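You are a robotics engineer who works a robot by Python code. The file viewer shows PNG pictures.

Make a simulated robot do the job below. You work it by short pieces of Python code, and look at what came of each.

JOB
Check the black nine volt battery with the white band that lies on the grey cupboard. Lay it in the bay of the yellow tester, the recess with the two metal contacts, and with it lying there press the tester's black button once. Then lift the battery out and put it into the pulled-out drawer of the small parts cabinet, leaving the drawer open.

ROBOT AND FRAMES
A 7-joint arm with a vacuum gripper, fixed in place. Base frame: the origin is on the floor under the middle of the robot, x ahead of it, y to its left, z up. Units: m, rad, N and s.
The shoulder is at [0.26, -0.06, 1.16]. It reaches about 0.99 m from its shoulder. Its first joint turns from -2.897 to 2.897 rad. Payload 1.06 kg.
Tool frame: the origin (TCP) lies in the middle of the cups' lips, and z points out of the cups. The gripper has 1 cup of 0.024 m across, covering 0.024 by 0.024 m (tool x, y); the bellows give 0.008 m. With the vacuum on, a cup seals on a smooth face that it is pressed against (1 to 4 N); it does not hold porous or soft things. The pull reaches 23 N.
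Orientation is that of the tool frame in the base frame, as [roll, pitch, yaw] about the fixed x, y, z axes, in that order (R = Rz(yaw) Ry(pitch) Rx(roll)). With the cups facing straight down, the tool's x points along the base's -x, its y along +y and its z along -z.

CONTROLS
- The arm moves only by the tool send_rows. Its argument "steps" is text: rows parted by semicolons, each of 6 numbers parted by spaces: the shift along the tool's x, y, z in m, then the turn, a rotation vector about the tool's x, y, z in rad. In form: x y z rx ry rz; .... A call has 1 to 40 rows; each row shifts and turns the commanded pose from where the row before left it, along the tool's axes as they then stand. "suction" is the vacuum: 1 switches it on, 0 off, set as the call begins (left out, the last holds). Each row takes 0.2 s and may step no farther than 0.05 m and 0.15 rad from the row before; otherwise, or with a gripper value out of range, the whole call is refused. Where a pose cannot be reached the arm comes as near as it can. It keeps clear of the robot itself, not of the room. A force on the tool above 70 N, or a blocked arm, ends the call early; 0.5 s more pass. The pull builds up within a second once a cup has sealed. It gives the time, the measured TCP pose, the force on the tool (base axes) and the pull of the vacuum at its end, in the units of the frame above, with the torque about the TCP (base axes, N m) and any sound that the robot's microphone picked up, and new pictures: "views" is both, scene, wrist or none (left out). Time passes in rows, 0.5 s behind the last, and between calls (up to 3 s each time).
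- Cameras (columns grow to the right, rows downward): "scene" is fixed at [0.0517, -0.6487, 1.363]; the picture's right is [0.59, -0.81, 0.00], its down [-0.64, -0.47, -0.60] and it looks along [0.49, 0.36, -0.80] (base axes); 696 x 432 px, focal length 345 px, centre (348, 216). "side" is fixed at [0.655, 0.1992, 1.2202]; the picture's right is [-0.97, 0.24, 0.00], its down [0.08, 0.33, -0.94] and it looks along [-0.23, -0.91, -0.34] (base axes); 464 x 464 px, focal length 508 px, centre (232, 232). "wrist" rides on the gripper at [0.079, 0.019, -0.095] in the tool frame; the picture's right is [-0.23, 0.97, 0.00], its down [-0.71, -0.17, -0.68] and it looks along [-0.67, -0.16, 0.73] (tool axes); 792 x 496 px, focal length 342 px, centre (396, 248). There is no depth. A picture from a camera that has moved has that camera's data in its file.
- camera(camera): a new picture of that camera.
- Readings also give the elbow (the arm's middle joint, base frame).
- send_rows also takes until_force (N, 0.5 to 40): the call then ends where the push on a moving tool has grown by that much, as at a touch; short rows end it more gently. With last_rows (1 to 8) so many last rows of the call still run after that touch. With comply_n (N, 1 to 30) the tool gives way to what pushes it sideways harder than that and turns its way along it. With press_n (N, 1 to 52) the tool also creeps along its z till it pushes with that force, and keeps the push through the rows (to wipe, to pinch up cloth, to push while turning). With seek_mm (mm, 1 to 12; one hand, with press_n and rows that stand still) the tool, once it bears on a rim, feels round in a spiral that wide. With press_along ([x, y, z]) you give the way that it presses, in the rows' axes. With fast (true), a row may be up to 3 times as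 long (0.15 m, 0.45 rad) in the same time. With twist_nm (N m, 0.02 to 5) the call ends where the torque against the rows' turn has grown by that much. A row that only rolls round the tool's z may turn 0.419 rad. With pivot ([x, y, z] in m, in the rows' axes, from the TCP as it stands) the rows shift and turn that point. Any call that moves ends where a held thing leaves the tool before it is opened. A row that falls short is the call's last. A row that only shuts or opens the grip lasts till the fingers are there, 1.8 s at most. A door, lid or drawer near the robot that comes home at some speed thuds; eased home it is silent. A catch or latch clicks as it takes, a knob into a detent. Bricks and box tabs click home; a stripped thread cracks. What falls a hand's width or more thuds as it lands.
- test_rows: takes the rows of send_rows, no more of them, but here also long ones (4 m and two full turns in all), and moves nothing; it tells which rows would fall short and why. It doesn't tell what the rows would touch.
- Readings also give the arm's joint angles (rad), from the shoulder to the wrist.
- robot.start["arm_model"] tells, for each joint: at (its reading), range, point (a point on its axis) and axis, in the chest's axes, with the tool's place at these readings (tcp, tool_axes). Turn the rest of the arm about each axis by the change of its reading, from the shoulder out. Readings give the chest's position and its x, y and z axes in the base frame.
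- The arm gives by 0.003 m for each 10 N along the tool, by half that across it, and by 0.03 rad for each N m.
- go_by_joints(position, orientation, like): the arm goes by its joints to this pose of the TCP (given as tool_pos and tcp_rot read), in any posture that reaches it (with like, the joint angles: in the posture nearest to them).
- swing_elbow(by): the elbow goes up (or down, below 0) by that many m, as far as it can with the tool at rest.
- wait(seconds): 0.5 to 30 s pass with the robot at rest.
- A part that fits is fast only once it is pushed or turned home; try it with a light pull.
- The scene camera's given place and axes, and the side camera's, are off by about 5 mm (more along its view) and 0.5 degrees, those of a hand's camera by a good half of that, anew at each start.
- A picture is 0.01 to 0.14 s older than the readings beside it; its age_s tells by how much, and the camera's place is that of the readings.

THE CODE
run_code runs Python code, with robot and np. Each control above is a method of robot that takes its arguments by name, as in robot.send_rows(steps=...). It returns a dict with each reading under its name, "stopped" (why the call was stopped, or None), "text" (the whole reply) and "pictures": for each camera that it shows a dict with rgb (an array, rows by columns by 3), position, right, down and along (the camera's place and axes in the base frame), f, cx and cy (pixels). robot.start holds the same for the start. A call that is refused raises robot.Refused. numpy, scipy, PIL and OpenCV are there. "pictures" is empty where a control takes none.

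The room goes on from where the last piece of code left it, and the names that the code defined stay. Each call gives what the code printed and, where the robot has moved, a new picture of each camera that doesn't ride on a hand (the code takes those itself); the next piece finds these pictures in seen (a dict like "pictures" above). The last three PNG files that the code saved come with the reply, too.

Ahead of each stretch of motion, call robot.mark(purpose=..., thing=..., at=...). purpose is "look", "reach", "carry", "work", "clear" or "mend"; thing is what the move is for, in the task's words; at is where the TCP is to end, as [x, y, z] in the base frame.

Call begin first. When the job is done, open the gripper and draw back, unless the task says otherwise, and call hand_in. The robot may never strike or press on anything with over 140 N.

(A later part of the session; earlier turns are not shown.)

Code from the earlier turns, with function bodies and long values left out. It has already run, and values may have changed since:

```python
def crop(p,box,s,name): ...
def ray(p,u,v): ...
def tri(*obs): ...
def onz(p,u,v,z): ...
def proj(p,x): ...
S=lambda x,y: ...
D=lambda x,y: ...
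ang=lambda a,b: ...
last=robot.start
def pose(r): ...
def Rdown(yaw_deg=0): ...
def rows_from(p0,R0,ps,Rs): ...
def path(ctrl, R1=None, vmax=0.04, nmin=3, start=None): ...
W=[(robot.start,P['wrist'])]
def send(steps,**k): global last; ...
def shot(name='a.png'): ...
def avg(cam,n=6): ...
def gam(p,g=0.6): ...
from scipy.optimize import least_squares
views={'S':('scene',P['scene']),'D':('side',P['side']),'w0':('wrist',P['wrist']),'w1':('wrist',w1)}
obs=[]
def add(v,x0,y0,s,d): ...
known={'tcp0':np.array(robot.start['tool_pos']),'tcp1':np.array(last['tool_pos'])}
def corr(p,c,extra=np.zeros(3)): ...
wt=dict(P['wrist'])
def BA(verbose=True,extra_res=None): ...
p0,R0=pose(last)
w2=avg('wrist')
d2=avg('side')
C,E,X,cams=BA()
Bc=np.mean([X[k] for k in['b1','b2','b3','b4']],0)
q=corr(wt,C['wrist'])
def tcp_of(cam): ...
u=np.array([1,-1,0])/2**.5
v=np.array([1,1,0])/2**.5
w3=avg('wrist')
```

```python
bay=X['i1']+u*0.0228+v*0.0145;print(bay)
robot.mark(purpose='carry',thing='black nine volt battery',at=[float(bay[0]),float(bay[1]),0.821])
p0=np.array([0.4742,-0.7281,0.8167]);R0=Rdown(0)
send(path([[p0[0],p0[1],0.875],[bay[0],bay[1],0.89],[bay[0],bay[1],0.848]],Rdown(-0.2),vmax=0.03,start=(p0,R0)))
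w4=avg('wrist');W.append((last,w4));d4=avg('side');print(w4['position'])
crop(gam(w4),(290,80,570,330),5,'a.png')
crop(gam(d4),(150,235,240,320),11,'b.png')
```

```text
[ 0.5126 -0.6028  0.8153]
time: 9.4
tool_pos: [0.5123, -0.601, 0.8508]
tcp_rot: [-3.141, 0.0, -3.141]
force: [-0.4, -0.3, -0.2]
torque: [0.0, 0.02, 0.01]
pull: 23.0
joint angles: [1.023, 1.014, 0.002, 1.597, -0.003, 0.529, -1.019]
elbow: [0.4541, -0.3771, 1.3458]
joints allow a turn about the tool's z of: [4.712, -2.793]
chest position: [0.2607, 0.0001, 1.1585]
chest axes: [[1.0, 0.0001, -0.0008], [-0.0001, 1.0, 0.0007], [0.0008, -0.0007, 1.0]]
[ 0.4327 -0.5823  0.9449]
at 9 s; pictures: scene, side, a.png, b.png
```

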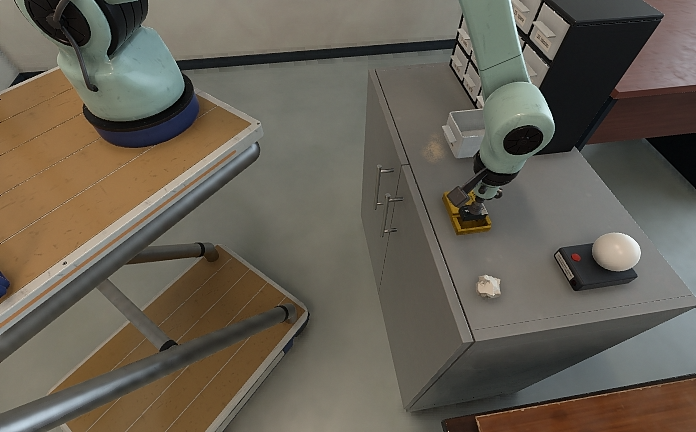

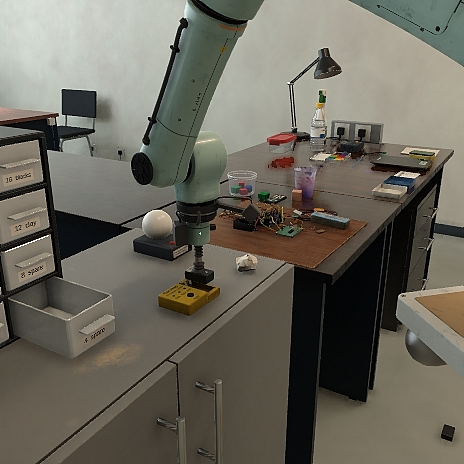

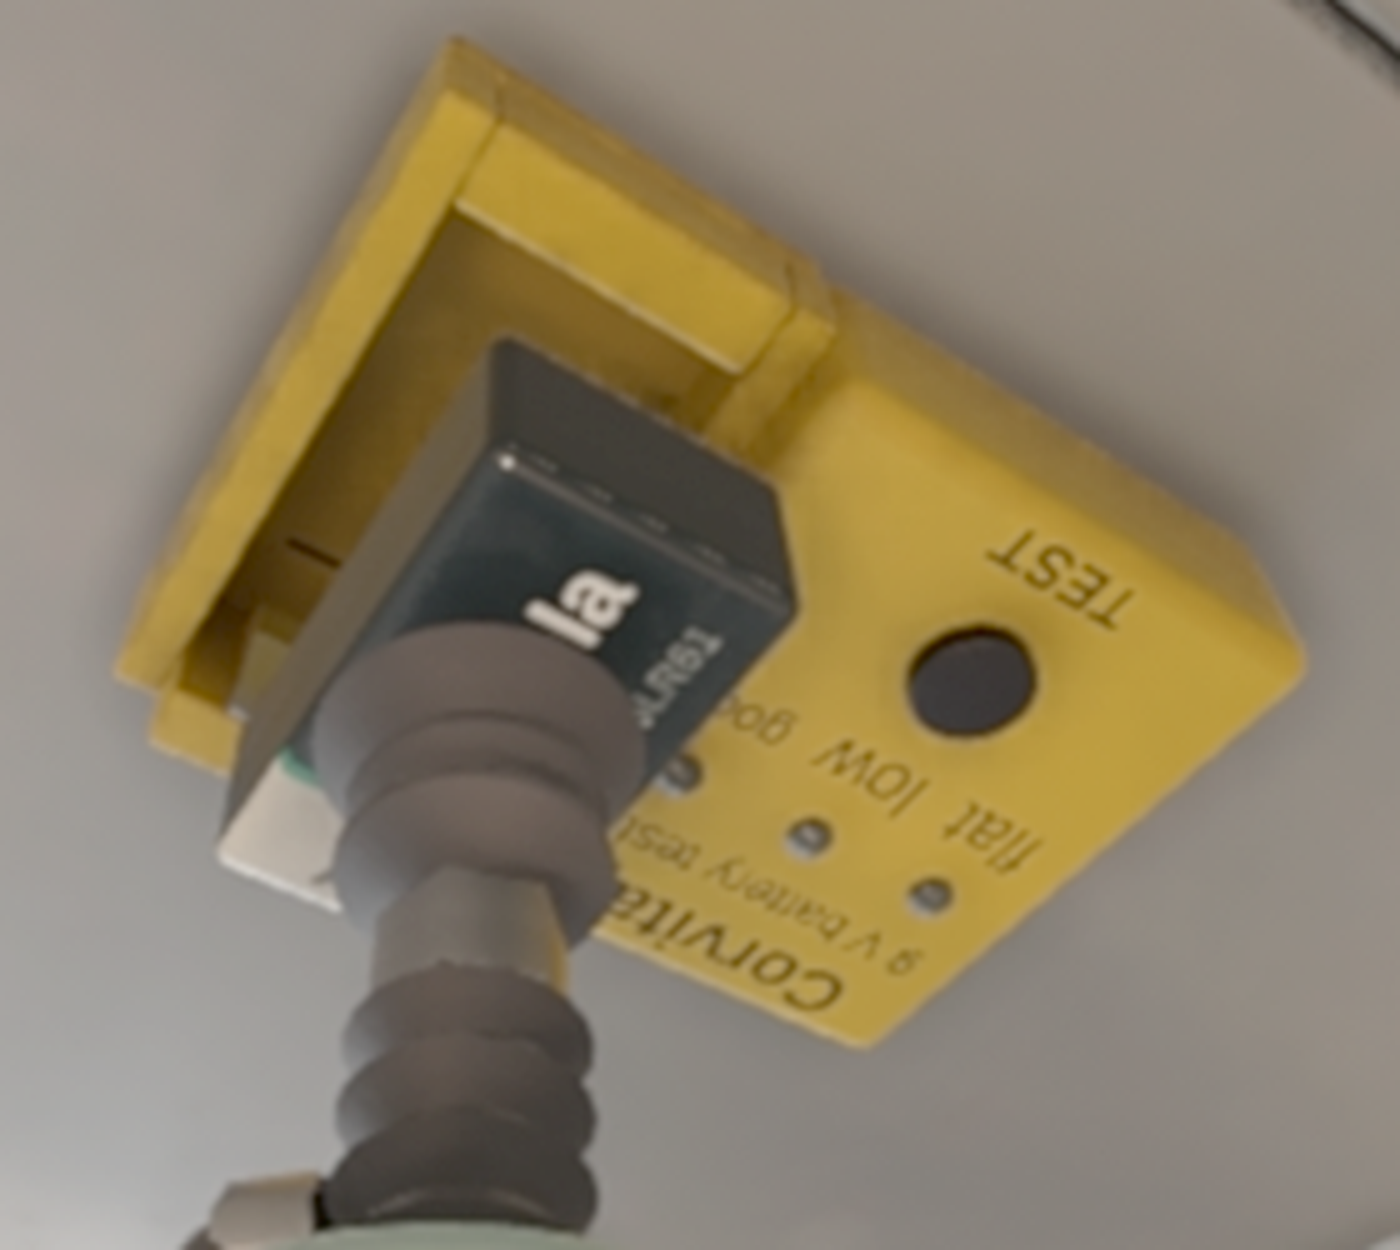

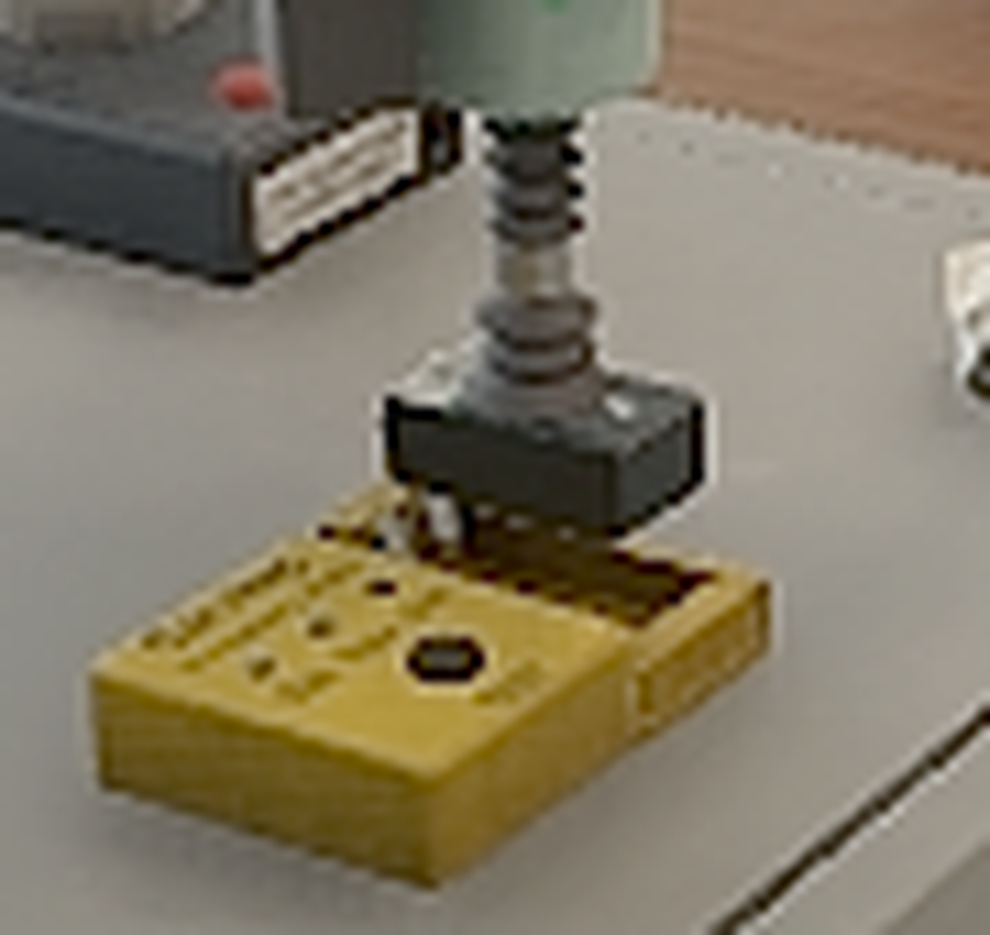

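```python
views['w4']=('wrist',w4);views['w3']=('wrist',w3);known['tcp4']=np.array(last['tool_pos'])
obs[:]=[o for o in obs if o[1]!='i1']
add('w1',552,70,6,dict(i1=(768,232),s1=(866,152),s2=(1055,345)))
add('w2',572,120,6,dict(i1=(1050,282),s1=(1190,187)))
add('w3',310,120,6,dict(b1=(841,494),b3=(135,786),b4=(478,298),g2=(211,672),a=(648,465)))
add('w4',290,80,5,dict(i1=(457,202),i2=(742,373),s1=(499,117),s2=(793,305),o1=(447,86),o2=(113,674),e1=(150,741),btn=(973,686),l2=(811,837),l3=(932,897),t1=(1313,668),t2=(864,1054),f1=(455,35)))
add('D',150,235,11,dict(tcp4=(537,395)))
C,E,X,cams=BA(extra_res=lambda X:[(X[n][2]-X['o1'][2])/.0003 for n in['i2','s1','s2','o2']]+[(X[n][2]-X['e1'][2])/.0003 for n in['e2','e3','e4']])
q=corr(wt,C['wrist'])
print('tcp by cam',tcp_of(cams['w3']),tcp_of(cams['w4']))
print(ang(X['o1'],X['o2']),ang(X['f1'],X['f2']),ang(X['t1'],X['t2']),ang(X['l3'],X['l1']),ang(X['i2'],X['i1']))
loc=lambda p:np.array([(p-X['i1'])@u,(p-X['i1'])@v,p[2]])
for n in['i1','i2','e1','e2','e3','e4','o1','o2','s1','s2','plus','f1','f2','btn']:print(n,loc(X[n]))
t4=tcp_of(cams['w4']);print('tcp',loc(t4))
zt=t4[2]+X['b1'][2]-tcp_of(cams['w3'])[2]
bp={n:onz(cams['w4'],290+x/5,80+y/5,zt) for n,(x,y) in dict(b1=(801,610),b3=(214,856),b4=(499,448),g2=(277,760),a=(640,587)).items()}
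for n in bp:print(n,loc(bp[n]),bp[n]-X[n])
for x,y in [(500,333),(778,488)]:print('bottom',loc(onz(cams['w4'],290+x/5,80+y/5,zt-0.0165)))
print('contact foot',loc(onz(cams['w4'],290+258/5,80+605/5,0.8055)), loc(tri((cams['w1'],552+350/6,70+738/6),(cams['w2'],572+450/6,120+808/6))[0]), loc(tri((cams['w1'],552+388/6,70+770/6),(cams['w2'],572+503/6,120+862/6))[0]))
```

```text
31.170614156393935 {'scene': array([-0.0021, -0.001 ,  0.0123, -0.0061,  0.0001, -0.0015]), 'side': array([ 0.0003, -0.0046,  0.0065, -0.0062,  0.0017,  0.0017]), 'wrist': array([ 0.0036,  0.0007, -0.0033,  0.0006,  0.001 , -0.0028])} {'w0': array([ 0.0001, -0.0001,  0.0002, -0.0005, -0.0002,  0.    ]), 'w1': array([-0.0012,  0.0005, -0.0013,  0.0007,  0.0004, -0.0009]), 'w2': array([-0.0006, -0.0003, -0.0001,  0.0005, -0.0004,  0.0003]), 'w4': array([ 0.0001,  0.0004,  0.0005, -0.0001,  0.0003,  0.0002]), 'w3': array([ 0.0002, -0.0004,  0.0008, -0.0003, -0.0002, -0.0001])}
a [ 0.4619 -0.7138  0.817 ] [('w2', [0.1, -0.0]), ('w1', [-0.4, -0.0]), ('w3', [0.1, 0.0])]
b1 [ 0.4667 -0.7032  0.8167] [('S', [-0.1, 0.0]), ('D', [0.3, -0.2]), ('w1', [0.1, 0.8]), ('w0', [0.1, 0.3]), ('w2', [-0.3, -0.4]), ('w3', [0.2, -0.0])]
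b2 [ 0.4979 -0.7335  0.8168] [('S', [0.4, 0.0]), ('D', [-0.4, -0.1]), ('w1', [0.4, -0.6]), ('w0', [0.1, -0.5])]
b3 [ 0.4795 -0.7518  0.8168] [('S', [-0.1, -0.0]), ('D', [-0.4, 0.2]), ('w1', [0.1, -0.7]), ('w0', [0.2, 0.3]), ('w2', [-0.0, -0.0]), ('w3', [-0.2, 0.2])]
b4 [ 0.4492 -0.7208  0.8166] [('S', [-0.6, -0.7]), ('D', [-0.1, 0.0]), ('w1', [-0.0, -0.2]), ('w0', [0.0, 1.4]), ('w2', [-0.1, 0.2]), ('w3', [-0.3, -0.2])]
ball [ 0.5589 -0.8284  0.8606] [('S', [-0.0, 0.0]), ('D', [-0.0, -0.0]), ('w1', [0.2, 0.2]), ('w0', [-0.5, -0.4])]
btn [ 0.5347 -0.5615  0.8262] [('S', [-0.1, 0.1]), ('D', [0.2, 0.1]), ('w1', [-0.0, 0.1]), ('w4', [-0.0, 0.3])]
d1 [ 0.6621 -0.5036  0.871 ] [('S', [0.4, -0.4]), ('D', [0.3, 0.3])]
d2 [ 0.7212 -0.444   0.8708] [('S', [-0.3, 0.3]), ('D', [-0.1, -0.2])]
e1 [ 0.526  -0.6381  0.8226] [('S', [0.2, 0.2]), ('D', [-0.2, 0.3]), ('w1', [0.7, 0.3]), ('w2', [-0.0, 0.1]), ('w4', [-0.3, -0.4])]
e2 [ 0.5464 -0.6183  0.8226] [('w2', [0.1, 0.1]), ('w1', [-0.1, -0.0])]
e3 [ 0.5407 -0.6132  0.8226] [('w2', [0.2, 0.0]), ('w1', [-0.2, -0.0])]
e4 [ 0.5209 -0.6329  0.8226] [('w2', [0.2, -0.0]), ('w1', [-0.3, 0.0])]
f1 [ 0.4767 -0.5951  0.8029] [('w2', [0.2, 0.5]), ('w1', [-0.3, -0.0]), ('w4', [0.1, -0.5])]
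f2 [ 0.5239 -0.6408  0.8018] [('w2', [0.1, -0.0]), ('w1', [-0.1, 0.0])]
g1 [ 0.4896 -0.7253  0.8167] [('S', [0.1, -0.1]), ('D', [-0.0, 0.0]), ('w1', [0.0, -0.2])]
g2 [ 0.4713 -0.7436  0.8167] [('S', [-0.0, -0.6]), ('D', [0.4, 0.3]), ('w1', [-0.2, 0.0]), ('w2', [-0.3, -0.2]), ('w3', [0.1, 0.2])]
i1 [ 0.485  -0.5968  0.8158] [('w1', [0.2, 0.4]), ('w2', [0.0, -0.1]), ('w4', [-0.2, -0.1])]
i2 [ 0.5047 -0.5771  0.8159] [('w2', [-0.1, 0.1]), ('w1', [0.0, -0.2]), ('w4', [0.1, -0.0])]
l1 [ 0.5402 -0.5891  0.8248] [('S', [0.1, -0.2]), ('D', [0.1, 0.1]), ('w1', [0.1, 0.0]), ('w2', [-0.1, -0.1])]
l2 [ 0.5514 -0.578   0.8248] [('S', [0.2, 0.0]), ('D', [0.1, 0.1]), ('w1', [0.1, -0.0]), ('w2', [0.1, 0.0]), ('w4', [-0.1, 0.2])]
l3 [ 0.5625 -0.5669  0.8248] [('S', [0.2, 0.1]), ('D', [-0.1, 0.0]), ('w1', [-0.1, 0.0]), ('w2', [0.2, -0.1]), ('w4', [0.0, 0.0])]
o1 [ 0.4762 -0.5953  0.8158] [('S', [0.1, 0.2]), ('D', [0.0, -0.0]), ('w1', [0.2, -0.1]), ('w2', [0.2, 0.5]), ('w4', [-0.2, -0.1])]
o2 [ 0.5226 -0.6416  0.8159] [('w2', [-0.0, -0.3]), ('w1', [-0.1, 0.1]), ('w4', [0.1, 0.1])]
plus [ 0.5295 -0.6114  0.8052] [('w2', [-0.0, 0.0]), ('w1', [0.0, -0.0])]
red [ 0.5327 -0.7844  0.834 ] [('S', [0.0, 0.2]), ('D', [0.0, -0.0]), ('w1', [0.3, 0.2]), ('w0', [-0.1, -0.1])]
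s1 [ 0.4796 -0.592   0.8159] [('w1', [-0.1, -0.4]), ('w2', [-0.1, -0.3]), ('w4', [0.2, 0.7])]
s2 [ 0.4997 -0.5721  0.8159] [('w1', [-0.1, -0.2]), ('w4', [0.1, 0.1])]
t1 [ 0.5421 -0.5305  0.8232] [('S', [-0.5, 0.1]), ('D', [-0.1, -0.6]), ('w1', [-0.1, 0.1]), ('w4', [0.1, 0.0])]
t2 [ 0.588  -0.576   0.8233] [('S', [-0.2, 0.1]), ('D', [-0.2, -0.3]), ('w1', [0.4, -0.2]), ('w2', [-0.9, -0.0]), ('w4', [0.3, -0.1])]
tcp0 [ 0.1851 -0.4777  1.0065] [('S', [-0.1, -0.0]), ('D', [-0.0, -0.0])]
tcp1 [ 0.4751 -0.7325  0.8757] [('D', [0.3, 0.1])]
tcp2 [ 0.4749 -0.7284  0.8265] [('D', [0.0, -0.0])]
tcp4 [ 0.5127 -0.6008  0.8501] [('D', [0.1, -0.3])]
tcp by cam [ 0.4739 -0.7284  0.8172] [ 0.5122 -0.6011  0.8507]
-44.90983940245076 -44.088685305239295 -44.7317428973686 -135.09727636923094 -134.9800464581437
i1 [0.     0.     0.8158]
i2 [-0.      0.028   0.8159]
e1 [ 0.0582 -0.0002  0.8226]
e2 [0.0586 0.0283 0.8226]
e3 [0.051  0.0279 0.8226]
e4 [ 0.0509 -0.0001  0.8226]
o1 [-0.0073 -0.0051  0.8158]
o2 [ 0.0583 -0.005   0.8159]
s1 [-0.0072 -0.0003  0.8159]
s2 [-0.0071  0.0279  0.8159]
plus [0.0418 0.0212 0.8052]
f1 [-0.0071 -0.0047  0.8029]
f2 [ 0.0586 -0.0036  0.8018]
btn [0.0102 0.0602 0.8262]
tcp [0.0223 0.0162 0.8507]
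b1 [-0.0007  0.0287  0.8503] [0.0381 0.1272 0.0336]
b3 [0.0428 0.0038 0.8503] [0.0385 0.1274 0.0335]
b4 [-0.0006  0.0042  0.8503] [0.0383 0.1274 0.0336]
g2 [0.0311 0.0037 0.8503] [0.0382 0.1273 0.0336]
a [0.0036 0.0181 0.8503] [0.0384 0.1272 0.0333]
bottom [-0.0002  0.0042  0.8338]
bottom [-0.0005  0.0291  0.8338]
contact foot [0.0507 0.0056 0.8055] [0.0467 0.02   0.8092] [0.0459 0.0192 0.8163]
at 9 s; pictures: none, as the robot has not moved
```

```python
p0=t4.copy();d=u*0.0018-v*0.0024
send(path([p0+d+[0,0,-0.005],p0+d+[0,0,-0.015]],vmax=0.01,start=(p0,Rdown(0))))
w5=avg('wrist');W.append((last,w5));d5=avg('side');print(w5['position'])
crop(gam(w5),(290,80,570,330),5,'a.png')
crop(gam(d5),(150,235,240,320),11,'b.png')
```

```text
time: 10.3
tool_pos: [0.5107, -0.6052, 0.8338]
tcp_rot: [-3.141, 0.0, 3.14]
force: [-0.1, -0.2, -0.5]
torque: [0.02, 0.01, 0.01]
pull: 23.0
joint angles: [1.03, 1.049, 0.005, 1.574, -0.009, 0.517, -1.021]
elbow: [0.4531, -0.3828, 1.331]
joints allow a turn about the tool's z of: [4.712, -2.793]
chest position: [0.2607, -0.0, 1.1585]
chest axes: [[1.0, 0.0, -0.0008], [0.0, 1.0, 0.0007], [0.0008, -0.0007, 1.0]]
[ 0.4316 -0.5854  0.9284]
at 10 s; pictures: scene, side, a.png, b.png
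```

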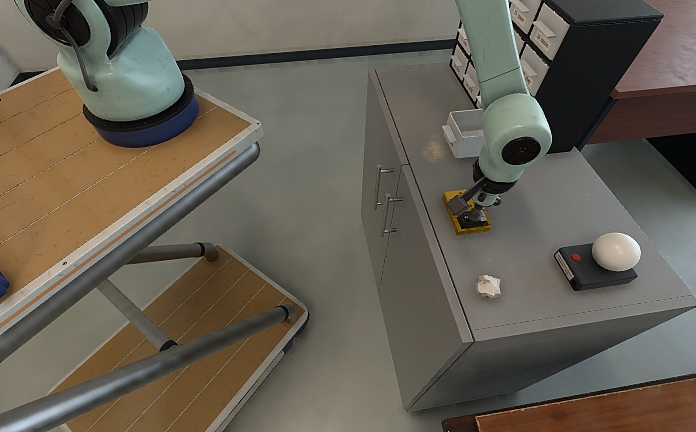

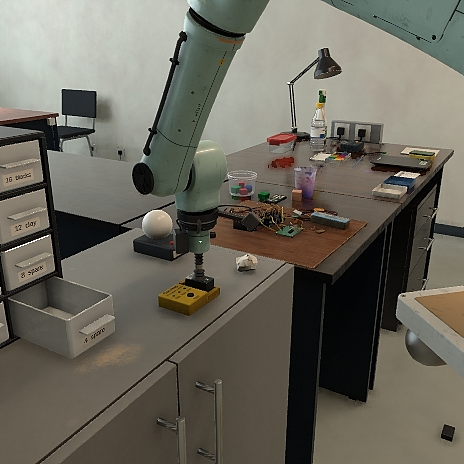

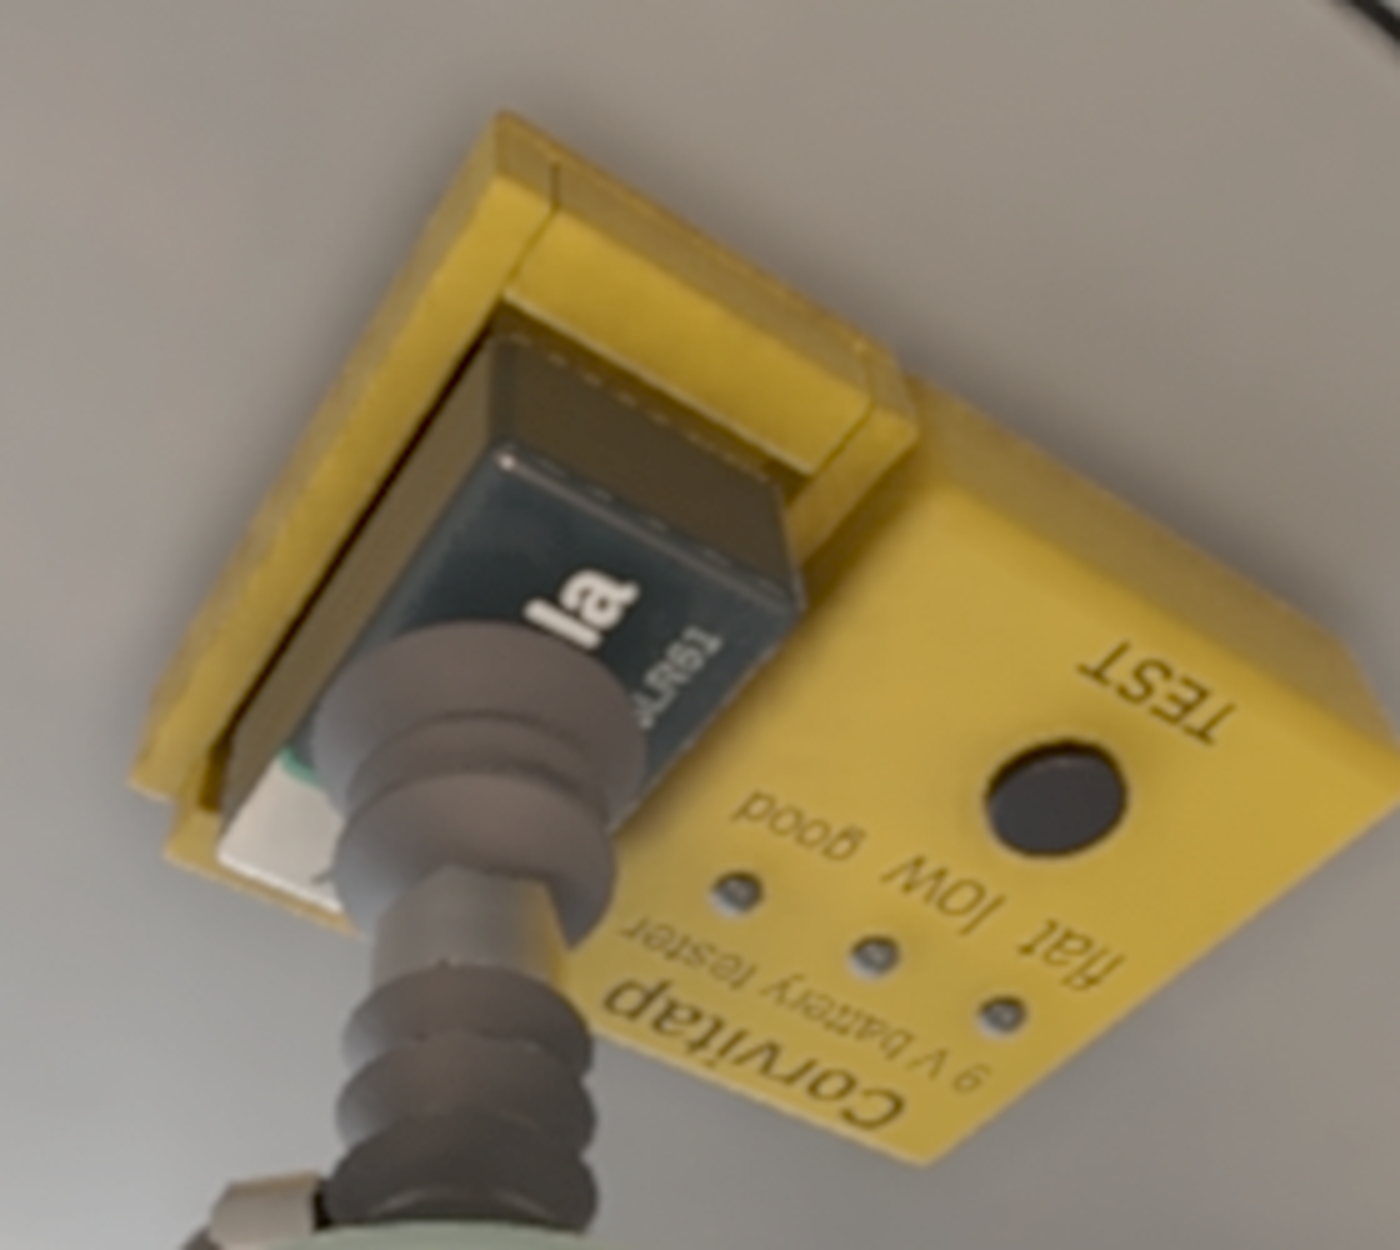

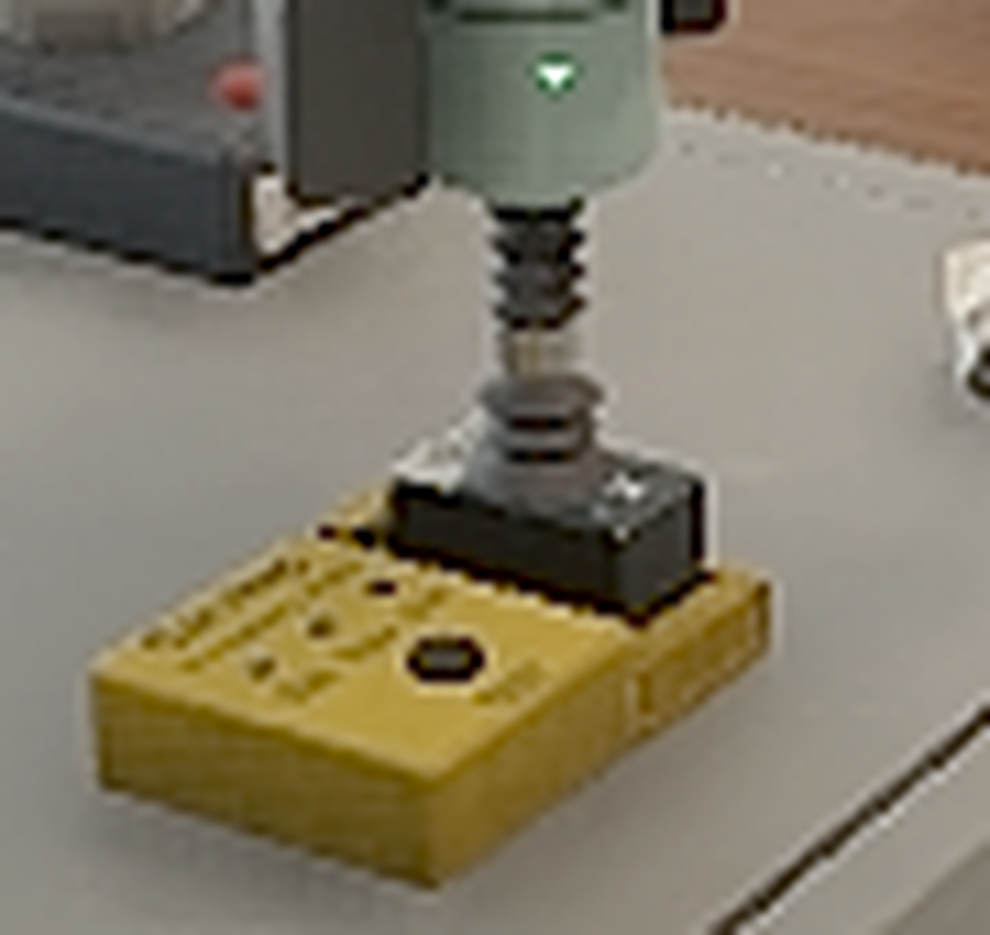

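```python
def locate(p,d,x0=290,y0=80,s=5):
    def f(e):
        c=corr(p,C['wrist']+np.r_[0,0,0,e[3:]],e[:3])
        return np.r_[np.concatenate([(proj(c,X[n])-[x0+x/s,y0+y/s])/0.5 for n,(x,y) in d.items()]),e/np.array([.002]*3+[.0015]*3)]
    r=least_squares(f,np.zeros(6),x_scale=.001);print('fit',r.x,r.cost)
    return corr(p,C['wrist']+np.r_[0,0,0,r.x[3:]],r.x[:3])
c5=locate(w5,dict(i1=(505,293),i2=(812,475),s1=(556,207),s2=(872,403),o1=(500,174),o2=(127,782),e1=(163,855),btn=(1058,803),l1=(739,893),l2=(876,957),l3=(1005,1017),t2=(928,1171)))
t5=tcp_of(c5);print(t5,loc(t5));zt=t5[2]-0.0004
for n,(x,y) in dict(b1=(801,610),b3=(214,856),b4=(499,448),g2=(277,760)).items():print(n,loc(onz(c5,290+x/5,80+y/5,zt)))
```

```text
fit [ 0.0005 -0.0005  0.0012 -0.0001  0.0006 -0.0009] 5.016395425518418
[ 0.5112 -0.6052  0.8348] [0.0245 0.0127 0.8348]
b1 [0.0014 0.0252 0.8344]
b3 [0.0449 0.0002 0.8344]
b4 [0.0015 0.0007 0.8344]
g2 [0.0331 0.0001 0.8344]
at 10 s; pictures: none, as the robot has not moved
```

```python
d=v*0.0012
ps=[d*0.7+[0,0,-0.0003],d+[0,0,-0.001]]+[d+[0,0,-z] for z in(0.003,0.006,0.009,0.011,0.0125,0.014,0.0155,0.017)]
send(rows_from(np.zeros(3),Rdown(0),ps,[Rdown(0)]*len(ps)),until_force=3)
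w6=avg('wrist');W.append((last,w6));d6=avg('side');print(w6['position'])
crop(gam(w6),(290,80,570,330),5,'a.png')
crop(gam(d6),(150,235,240,320),11,'b.png')
```

```text
time: 12.4
tool_pos: [0.5138, -0.6034, 0.8229]
tcp_rot: [-3.141, 0.0, -3.141]
force: [-0.8, -0.7, 0.2]
torque: [0.01, 0.03, -0.01]
pull: 23.2
joint angles: [1.026, 1.072, 0.005, 1.564, -0.009, 0.503, -1.018]
elbow: [0.4558, -0.3879, 1.3227]
joints allow a turn about the tool's z of: [4.712, -2.793]
chest position: [0.2607, -0.0, 1.1585]
chest axes: [[1.0, 0.0, -0.0008], [0.0, 1.0, 0.0007], [0.0008, -0.0007, 1.0]]
stopped in row 8: the force on the tool changed by as much as was asked; the commanded pose now lies on the row's line, as far along as the tool got
[ 0.434  -0.5853  0.9183]
at 12 s; pictures: scene, side, a.png, b.png
```

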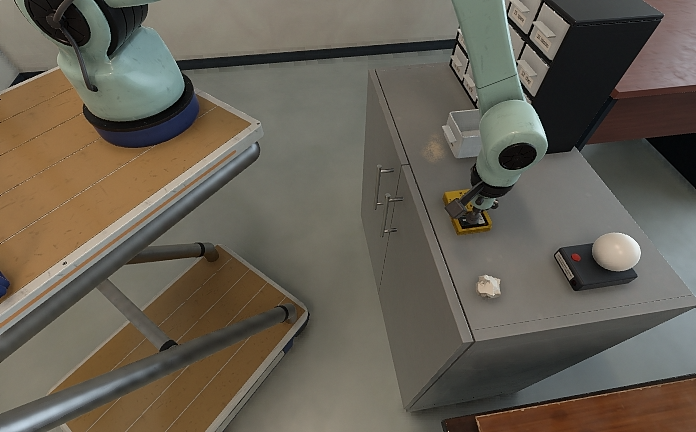

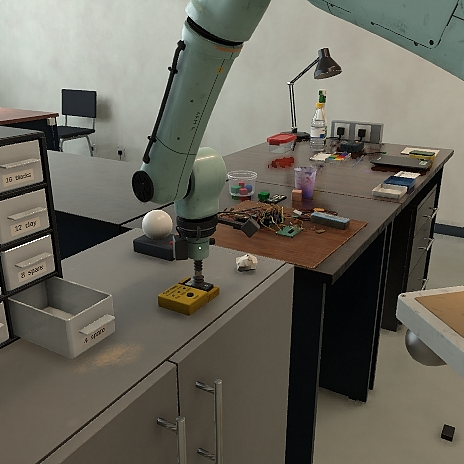

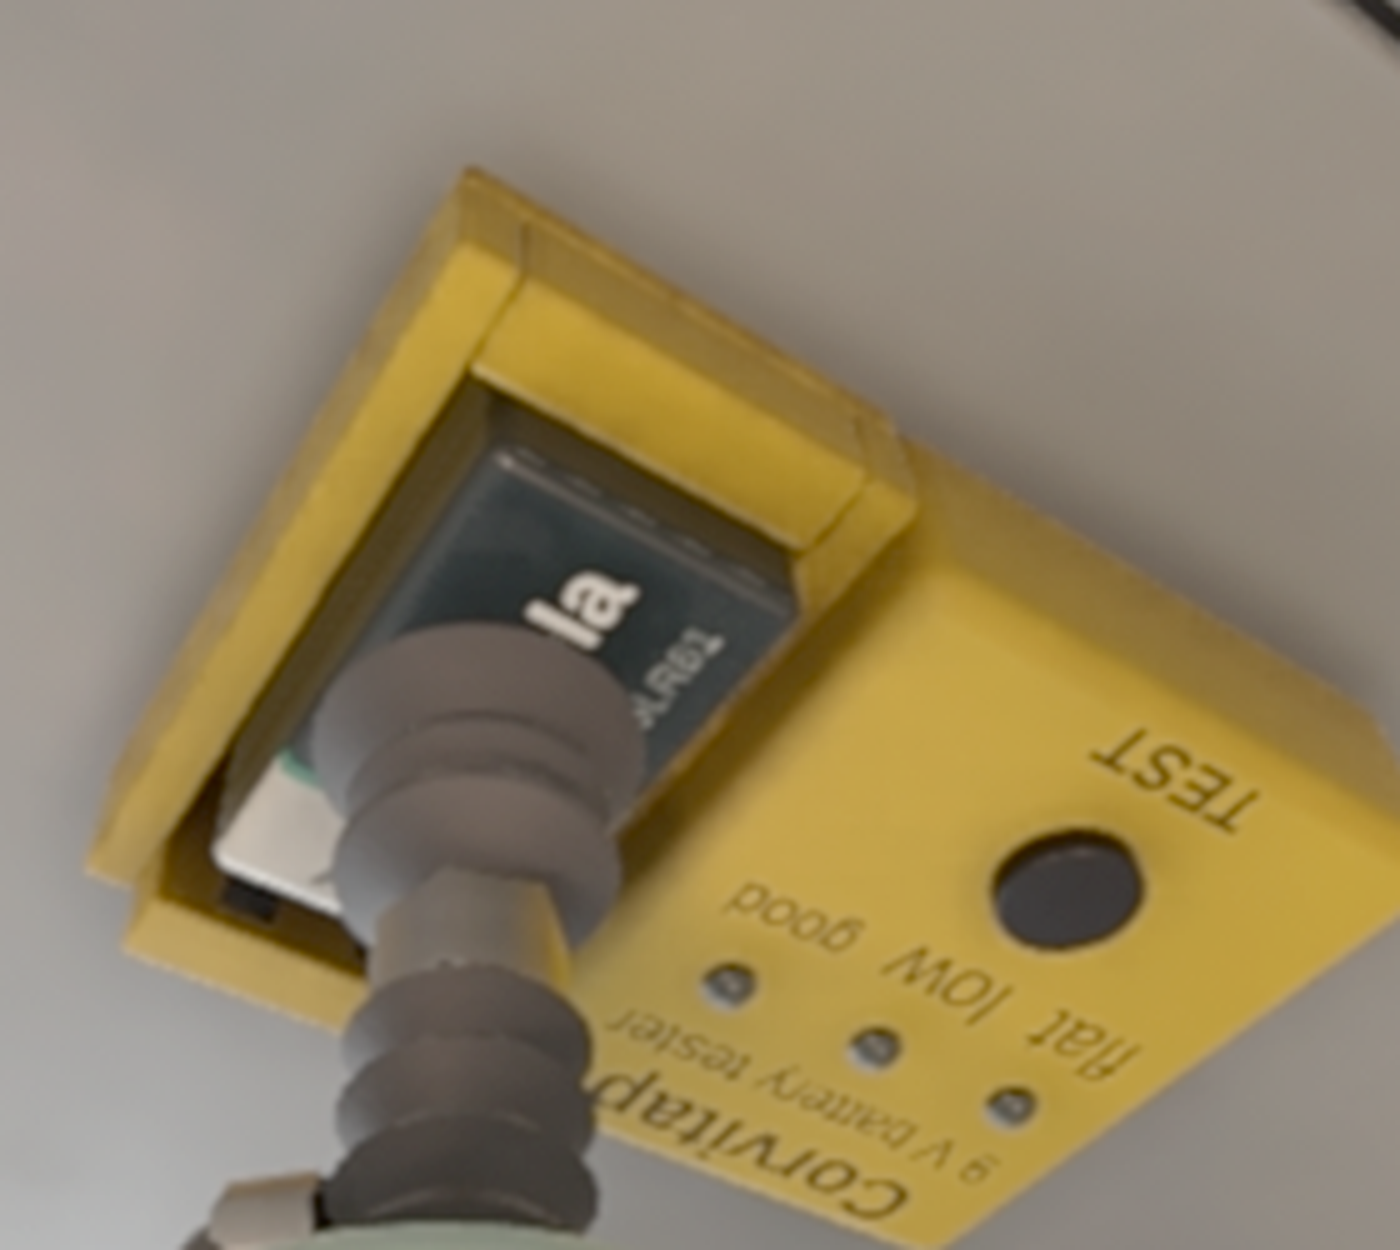

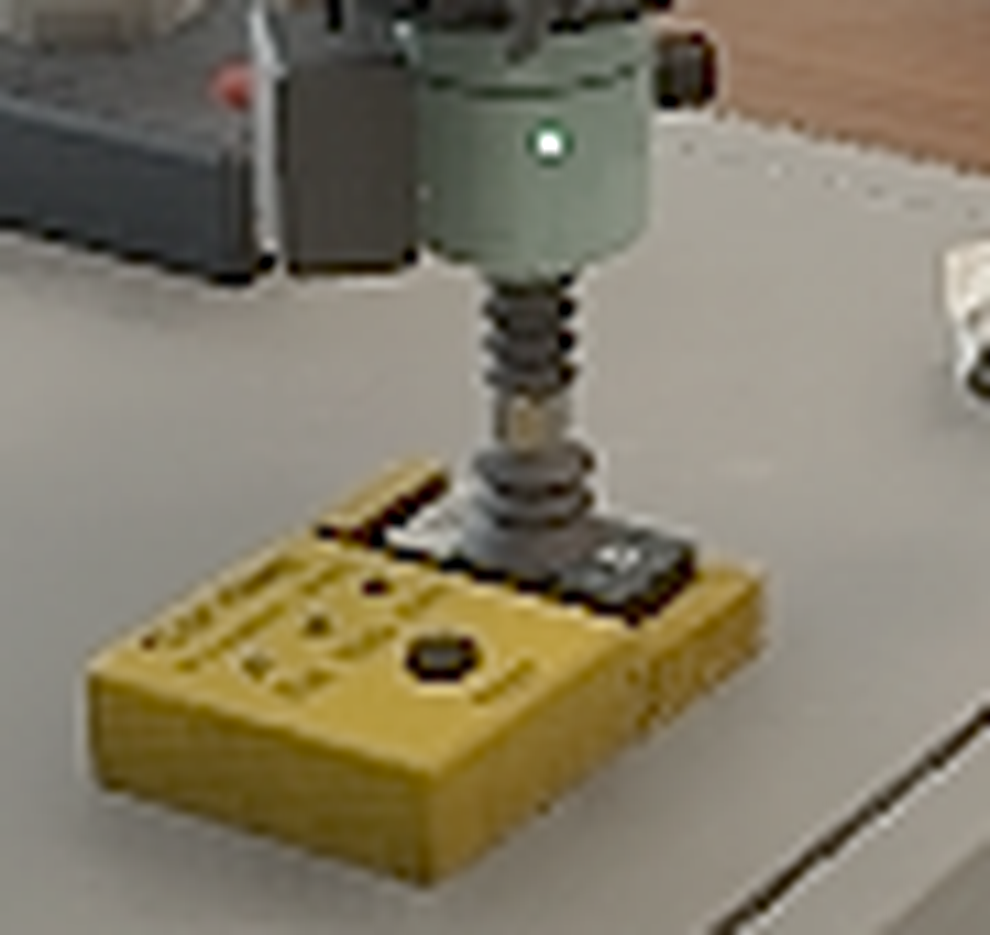

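```python
c6=locate(w6,dict(i1=(471,366),i2=(800,550),s1=(526,276),s2=(866,474),o1=(466,242),o2=(82,868),e1=(121,946),btn=(1069,895),l1=(730,985),l2=(876,1049),l3=(1012,1108)))
t6=tcp_of(c6);print(t6,loc(t6));zt=t6[2]-0.0004
for n,(x,y) in dict(b1=(801,612),b3=(212,856),b4=(499,448),g2=(277,760)).items():print(n,loc(onz(c6,290+x/5,80+y/5,zt)))
# battery thickness, from the view on the cupboard
for zz in(0.799,0.800,0.801,0.802):print(zz,onz(cams['w3'],310+480/6,120+160/6,zz)-X['b4'],onz(cams['w3'],310+813/6,120+346/6,zz)-X['b1'])
# floor height from the foot of the inner side wall
for zz in(0.803,0.804,0.805,0.806):print(zz,loc(onz(cams['w2'],572+800/6,120+625/6,zz)),loc(onz(cams['w1'],552+640/6,70+552/6,zz)))
```

```text
fit [-0.0012  0.0012 -0.      0.0003 -0.0009  0.0018] 10.966277677418963
[ 0.512  -0.6034  0.8235] [0.0237 0.0145 0.8235]
b1 [0.0008 0.0272 0.8231]
b3 [0.0442 0.0018 0.8231]
b4 [0.0008 0.0025 0.8231]
g2 [0.0324 0.0019 0.8231]
0.799 [ 0.0009 -0.0003 -0.0176] [ 0.001  -0.     -0.0177]
0.8 [ 0.0004 -0.0001 -0.0166] [ 0.0004 -0.     -0.0167]
0.801 [-0.0001 -0.     -0.0156] [-0.0003 -0.0001 -0.0157]
0.802 [-0.0006  0.0001 -0.0146] [-0.0009 -0.0001 -0.0147]
0.803 [0.0228 0.033  0.803 ] [0.0211 0.0308 0.803 ]
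0.804 [0.0227 0.0316 0.804 ] [0.0211 0.0297 0.804 ]
0.805 [0.0226 0.0301 0.805 ] [0.021  0.0287 0.805 ]
0.806 [0.0226 0.0287 0.806 ] [0.021  0.0277 0.806 ]
at 12 s; pictures: none, as the robot has not moved
```

```python
p0=np.array([0.5132,-0.6037,0.8230]);shift=p0-t6;shift[2]=0;print(shift)
btn=X['btn']+shift+v*0.007
robot.mark(purpose='clear',thing='black nine volt battery',at=[float(x) for x in p0])
send('0 0 0 0 0 0',suction=0)
if last['pull']>1.5: print(robot.wait(seconds=0.5)['text'])
robot.mark(purpose='reach',thing="tester's black button",at=[float(x) for x in btn])
send(path([p0+[0,0,0.035],btn+[0,0,0.032],btn+[0,0,0.006]],vmax=0.022,start=(p0,Rdown(0))))
w7=avg('wrist');W.append((last,w7));d7=avg('side');print(w7['position'])
crop(gam(w7),(190,100,490,350),5,'a.png')
crop(gam(d7),(150,235,240,320),11,'b.png')
```

```text
[ 0.0012 -0.0003  0.    ]
time: 13.0
tool_pos: [0.5141, -0.6036, 0.8224]
tcp_rot: [3.141, 0.0, -3.141]
force: [0.1, -0.7, -0.2]
mean force: [-0.19, -0.41, 0.66]
torque: [0.01, -0.02, 0.01]
pull: 0.0
joint angles: [1.026, 1.072, 0.005, 1.564, -0.01, 0.504, -1.016]
elbow: [0.4586, -0.3882, 1.3203]
joints allow a turn about the tool's z of: [4.712, -2.793]
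chest position: [0.2614, -0.0021, 1.16]
chest axes: [[1.0, 0.0, -0.001], [0.0, 1.0, 0.0014], [0.001, -0.0014, 1.0]]
time: 14.6
tool_pos: [0.54, -0.5604, 0.8324]
tcp_rot: [3.141, 0.0, -3.141]
force: [0.3, 1.0, 0.2]
torque: [0.02, -0.02, 0.02]
pull: 0.0
joint angles: [0.934, 1.014, -0.01, 1.676, 0.019, 0.45, -0.956]
elbow: [0.4817, -0.3589, 1.3464]
joints allow a turn about the tool's z of: [4.712, -2.967]
chest position: [0.2614, -0.0019, 1.16]
chest axes: [[1.0, 0.0, -0.001], [0.0, 1.0, 0.0012], [0.001, -0.0012, 1.0]]
[ 0.46   -0.5409  0.928 ]
at 15 s; pictures: scene, side, a.png, b.png
```

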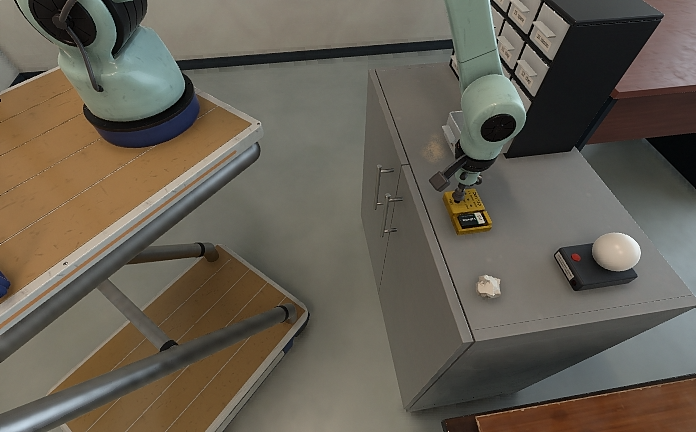

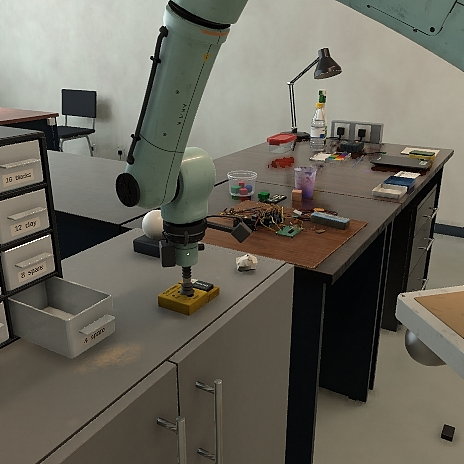

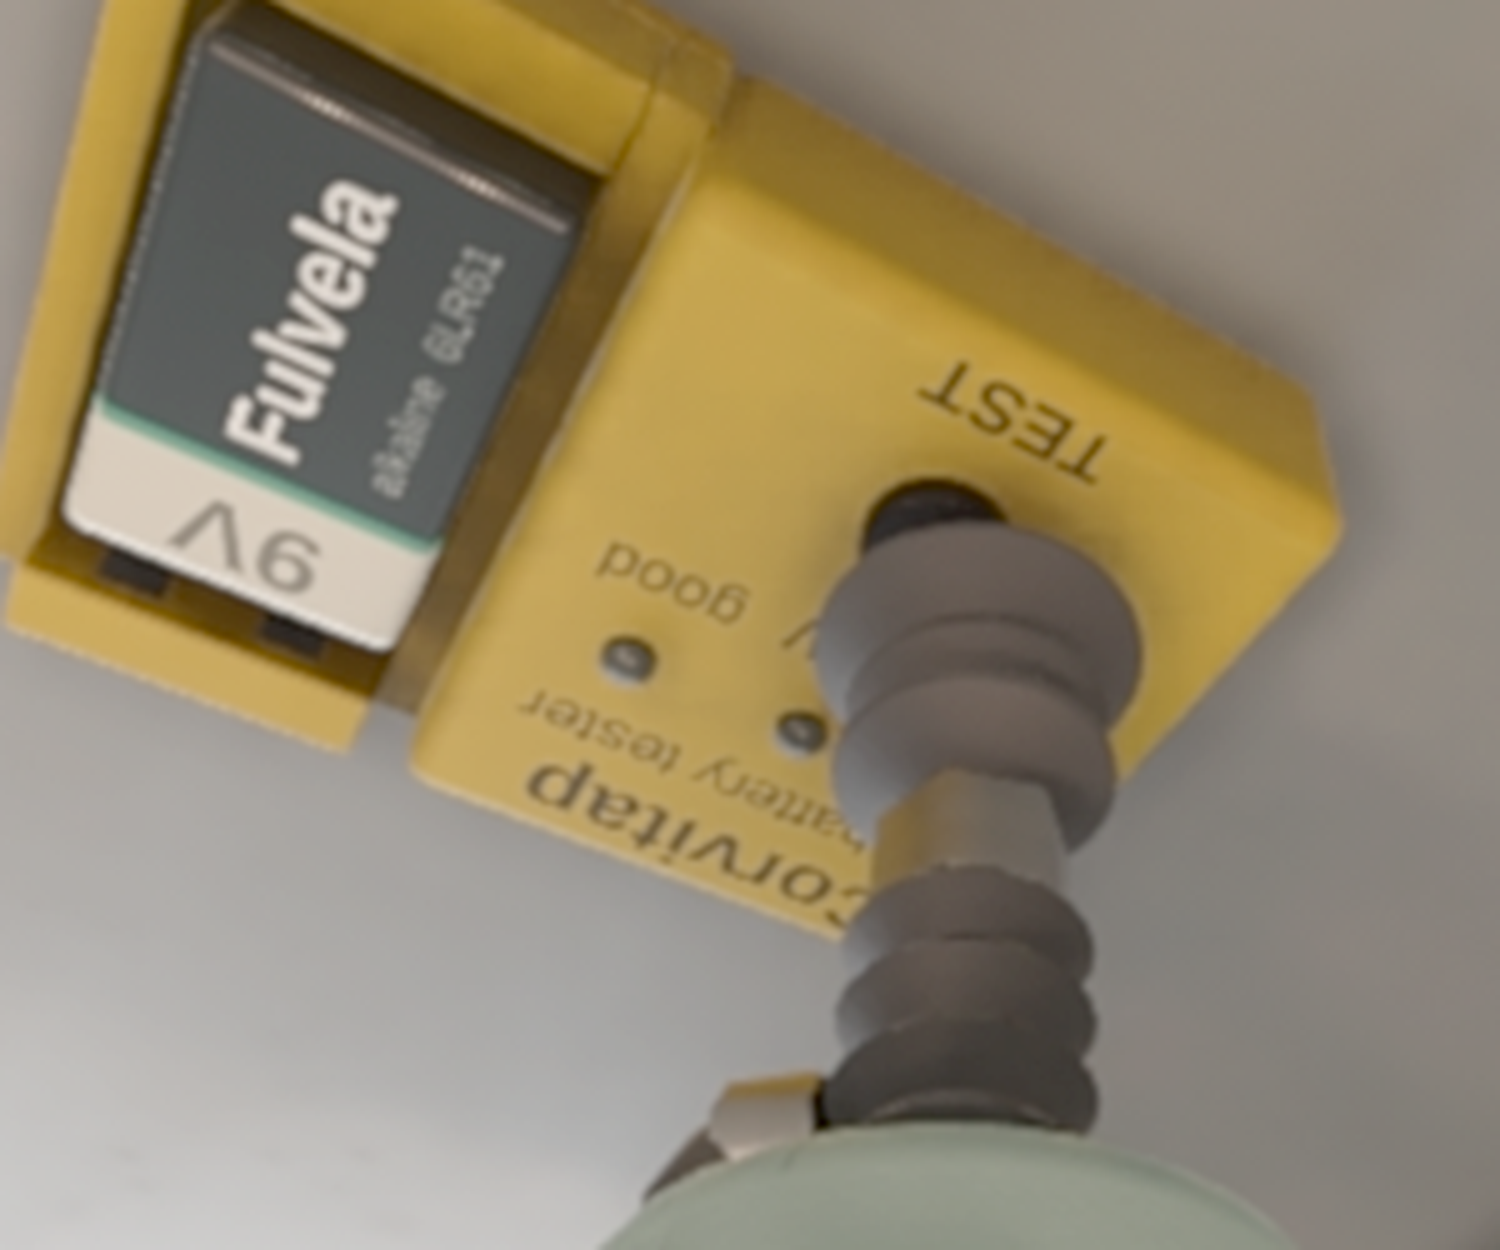

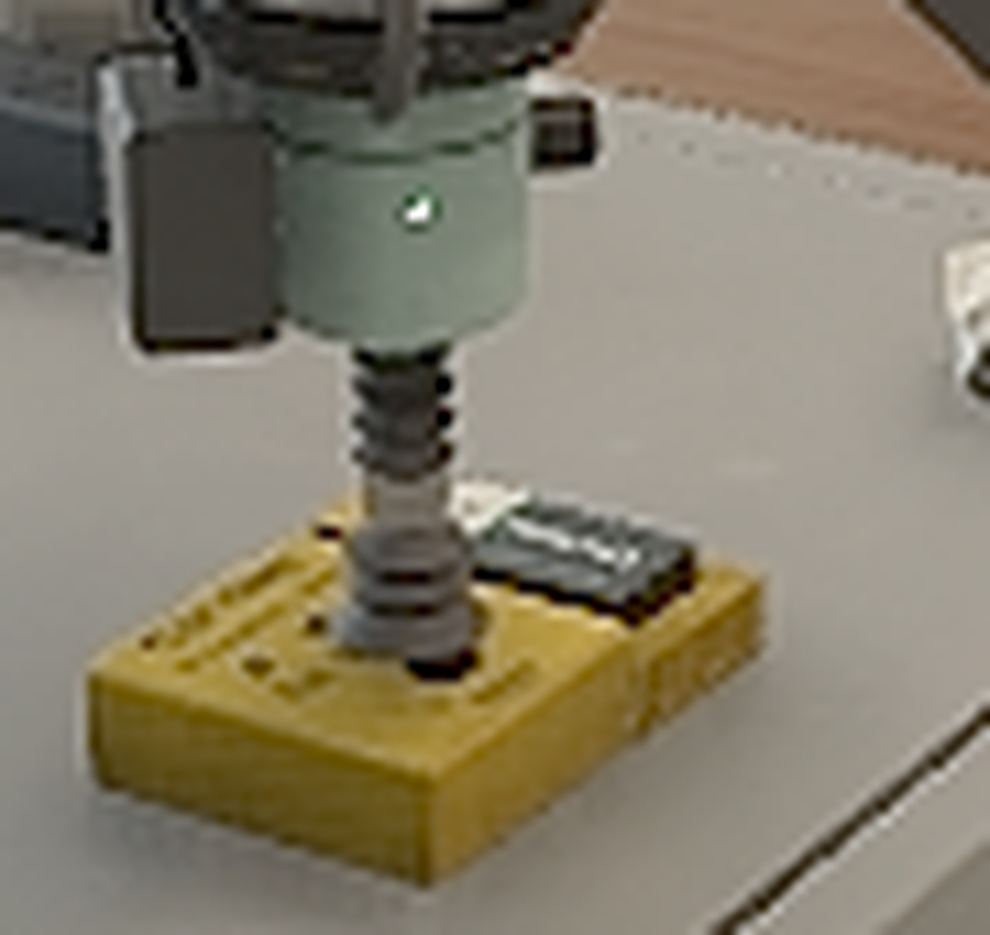

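```python
robot.mark(purpose='work',thing="tester's black button",at=[0.540,-0.560,0.824])
r=send('0 0.001 0.003 0 0 0; 0 0 0 0 0 0; 0 0 0 0 0 0; 0 0 0 0 0 0',press_n=6,views='both')
w8=r['pictures']['wrist'];d8=robot.camera(camera='side')['pictures']['side']
crop(w8,(190,100,490,350),5,'a.png')
crop(d8,(150,235,240,320),11,'b.png')
```

```text
time: 15.9
tool_pos: [0.54, -0.5583, 0.822]
tcp_rot: [3.141, -0.002, -3.141]
force: [0.3, 0.9, 1.5]
mean force: [0.12, 0.35, 1.03]
torque: [0.0, 0.03, 0.0]
pull: 0.0
joint angles: [0.932, 1.035, -0.01, 1.67, 0.017, 0.433, -0.955]
elbow: [0.4832, -0.3637, 1.3356]
joints allow a turn about the tool's z of: [4.712, -2.967]
chest position: [0.2614, -0.0019, 1.16]
chest axes: [[1.0, 0.0, -0.001], [0.0, 1.0, 0.0012], [0.001, -0.0012, 1.0]]
heard: click
at 16 s; pictures: scene, side, a.png, b.png
```

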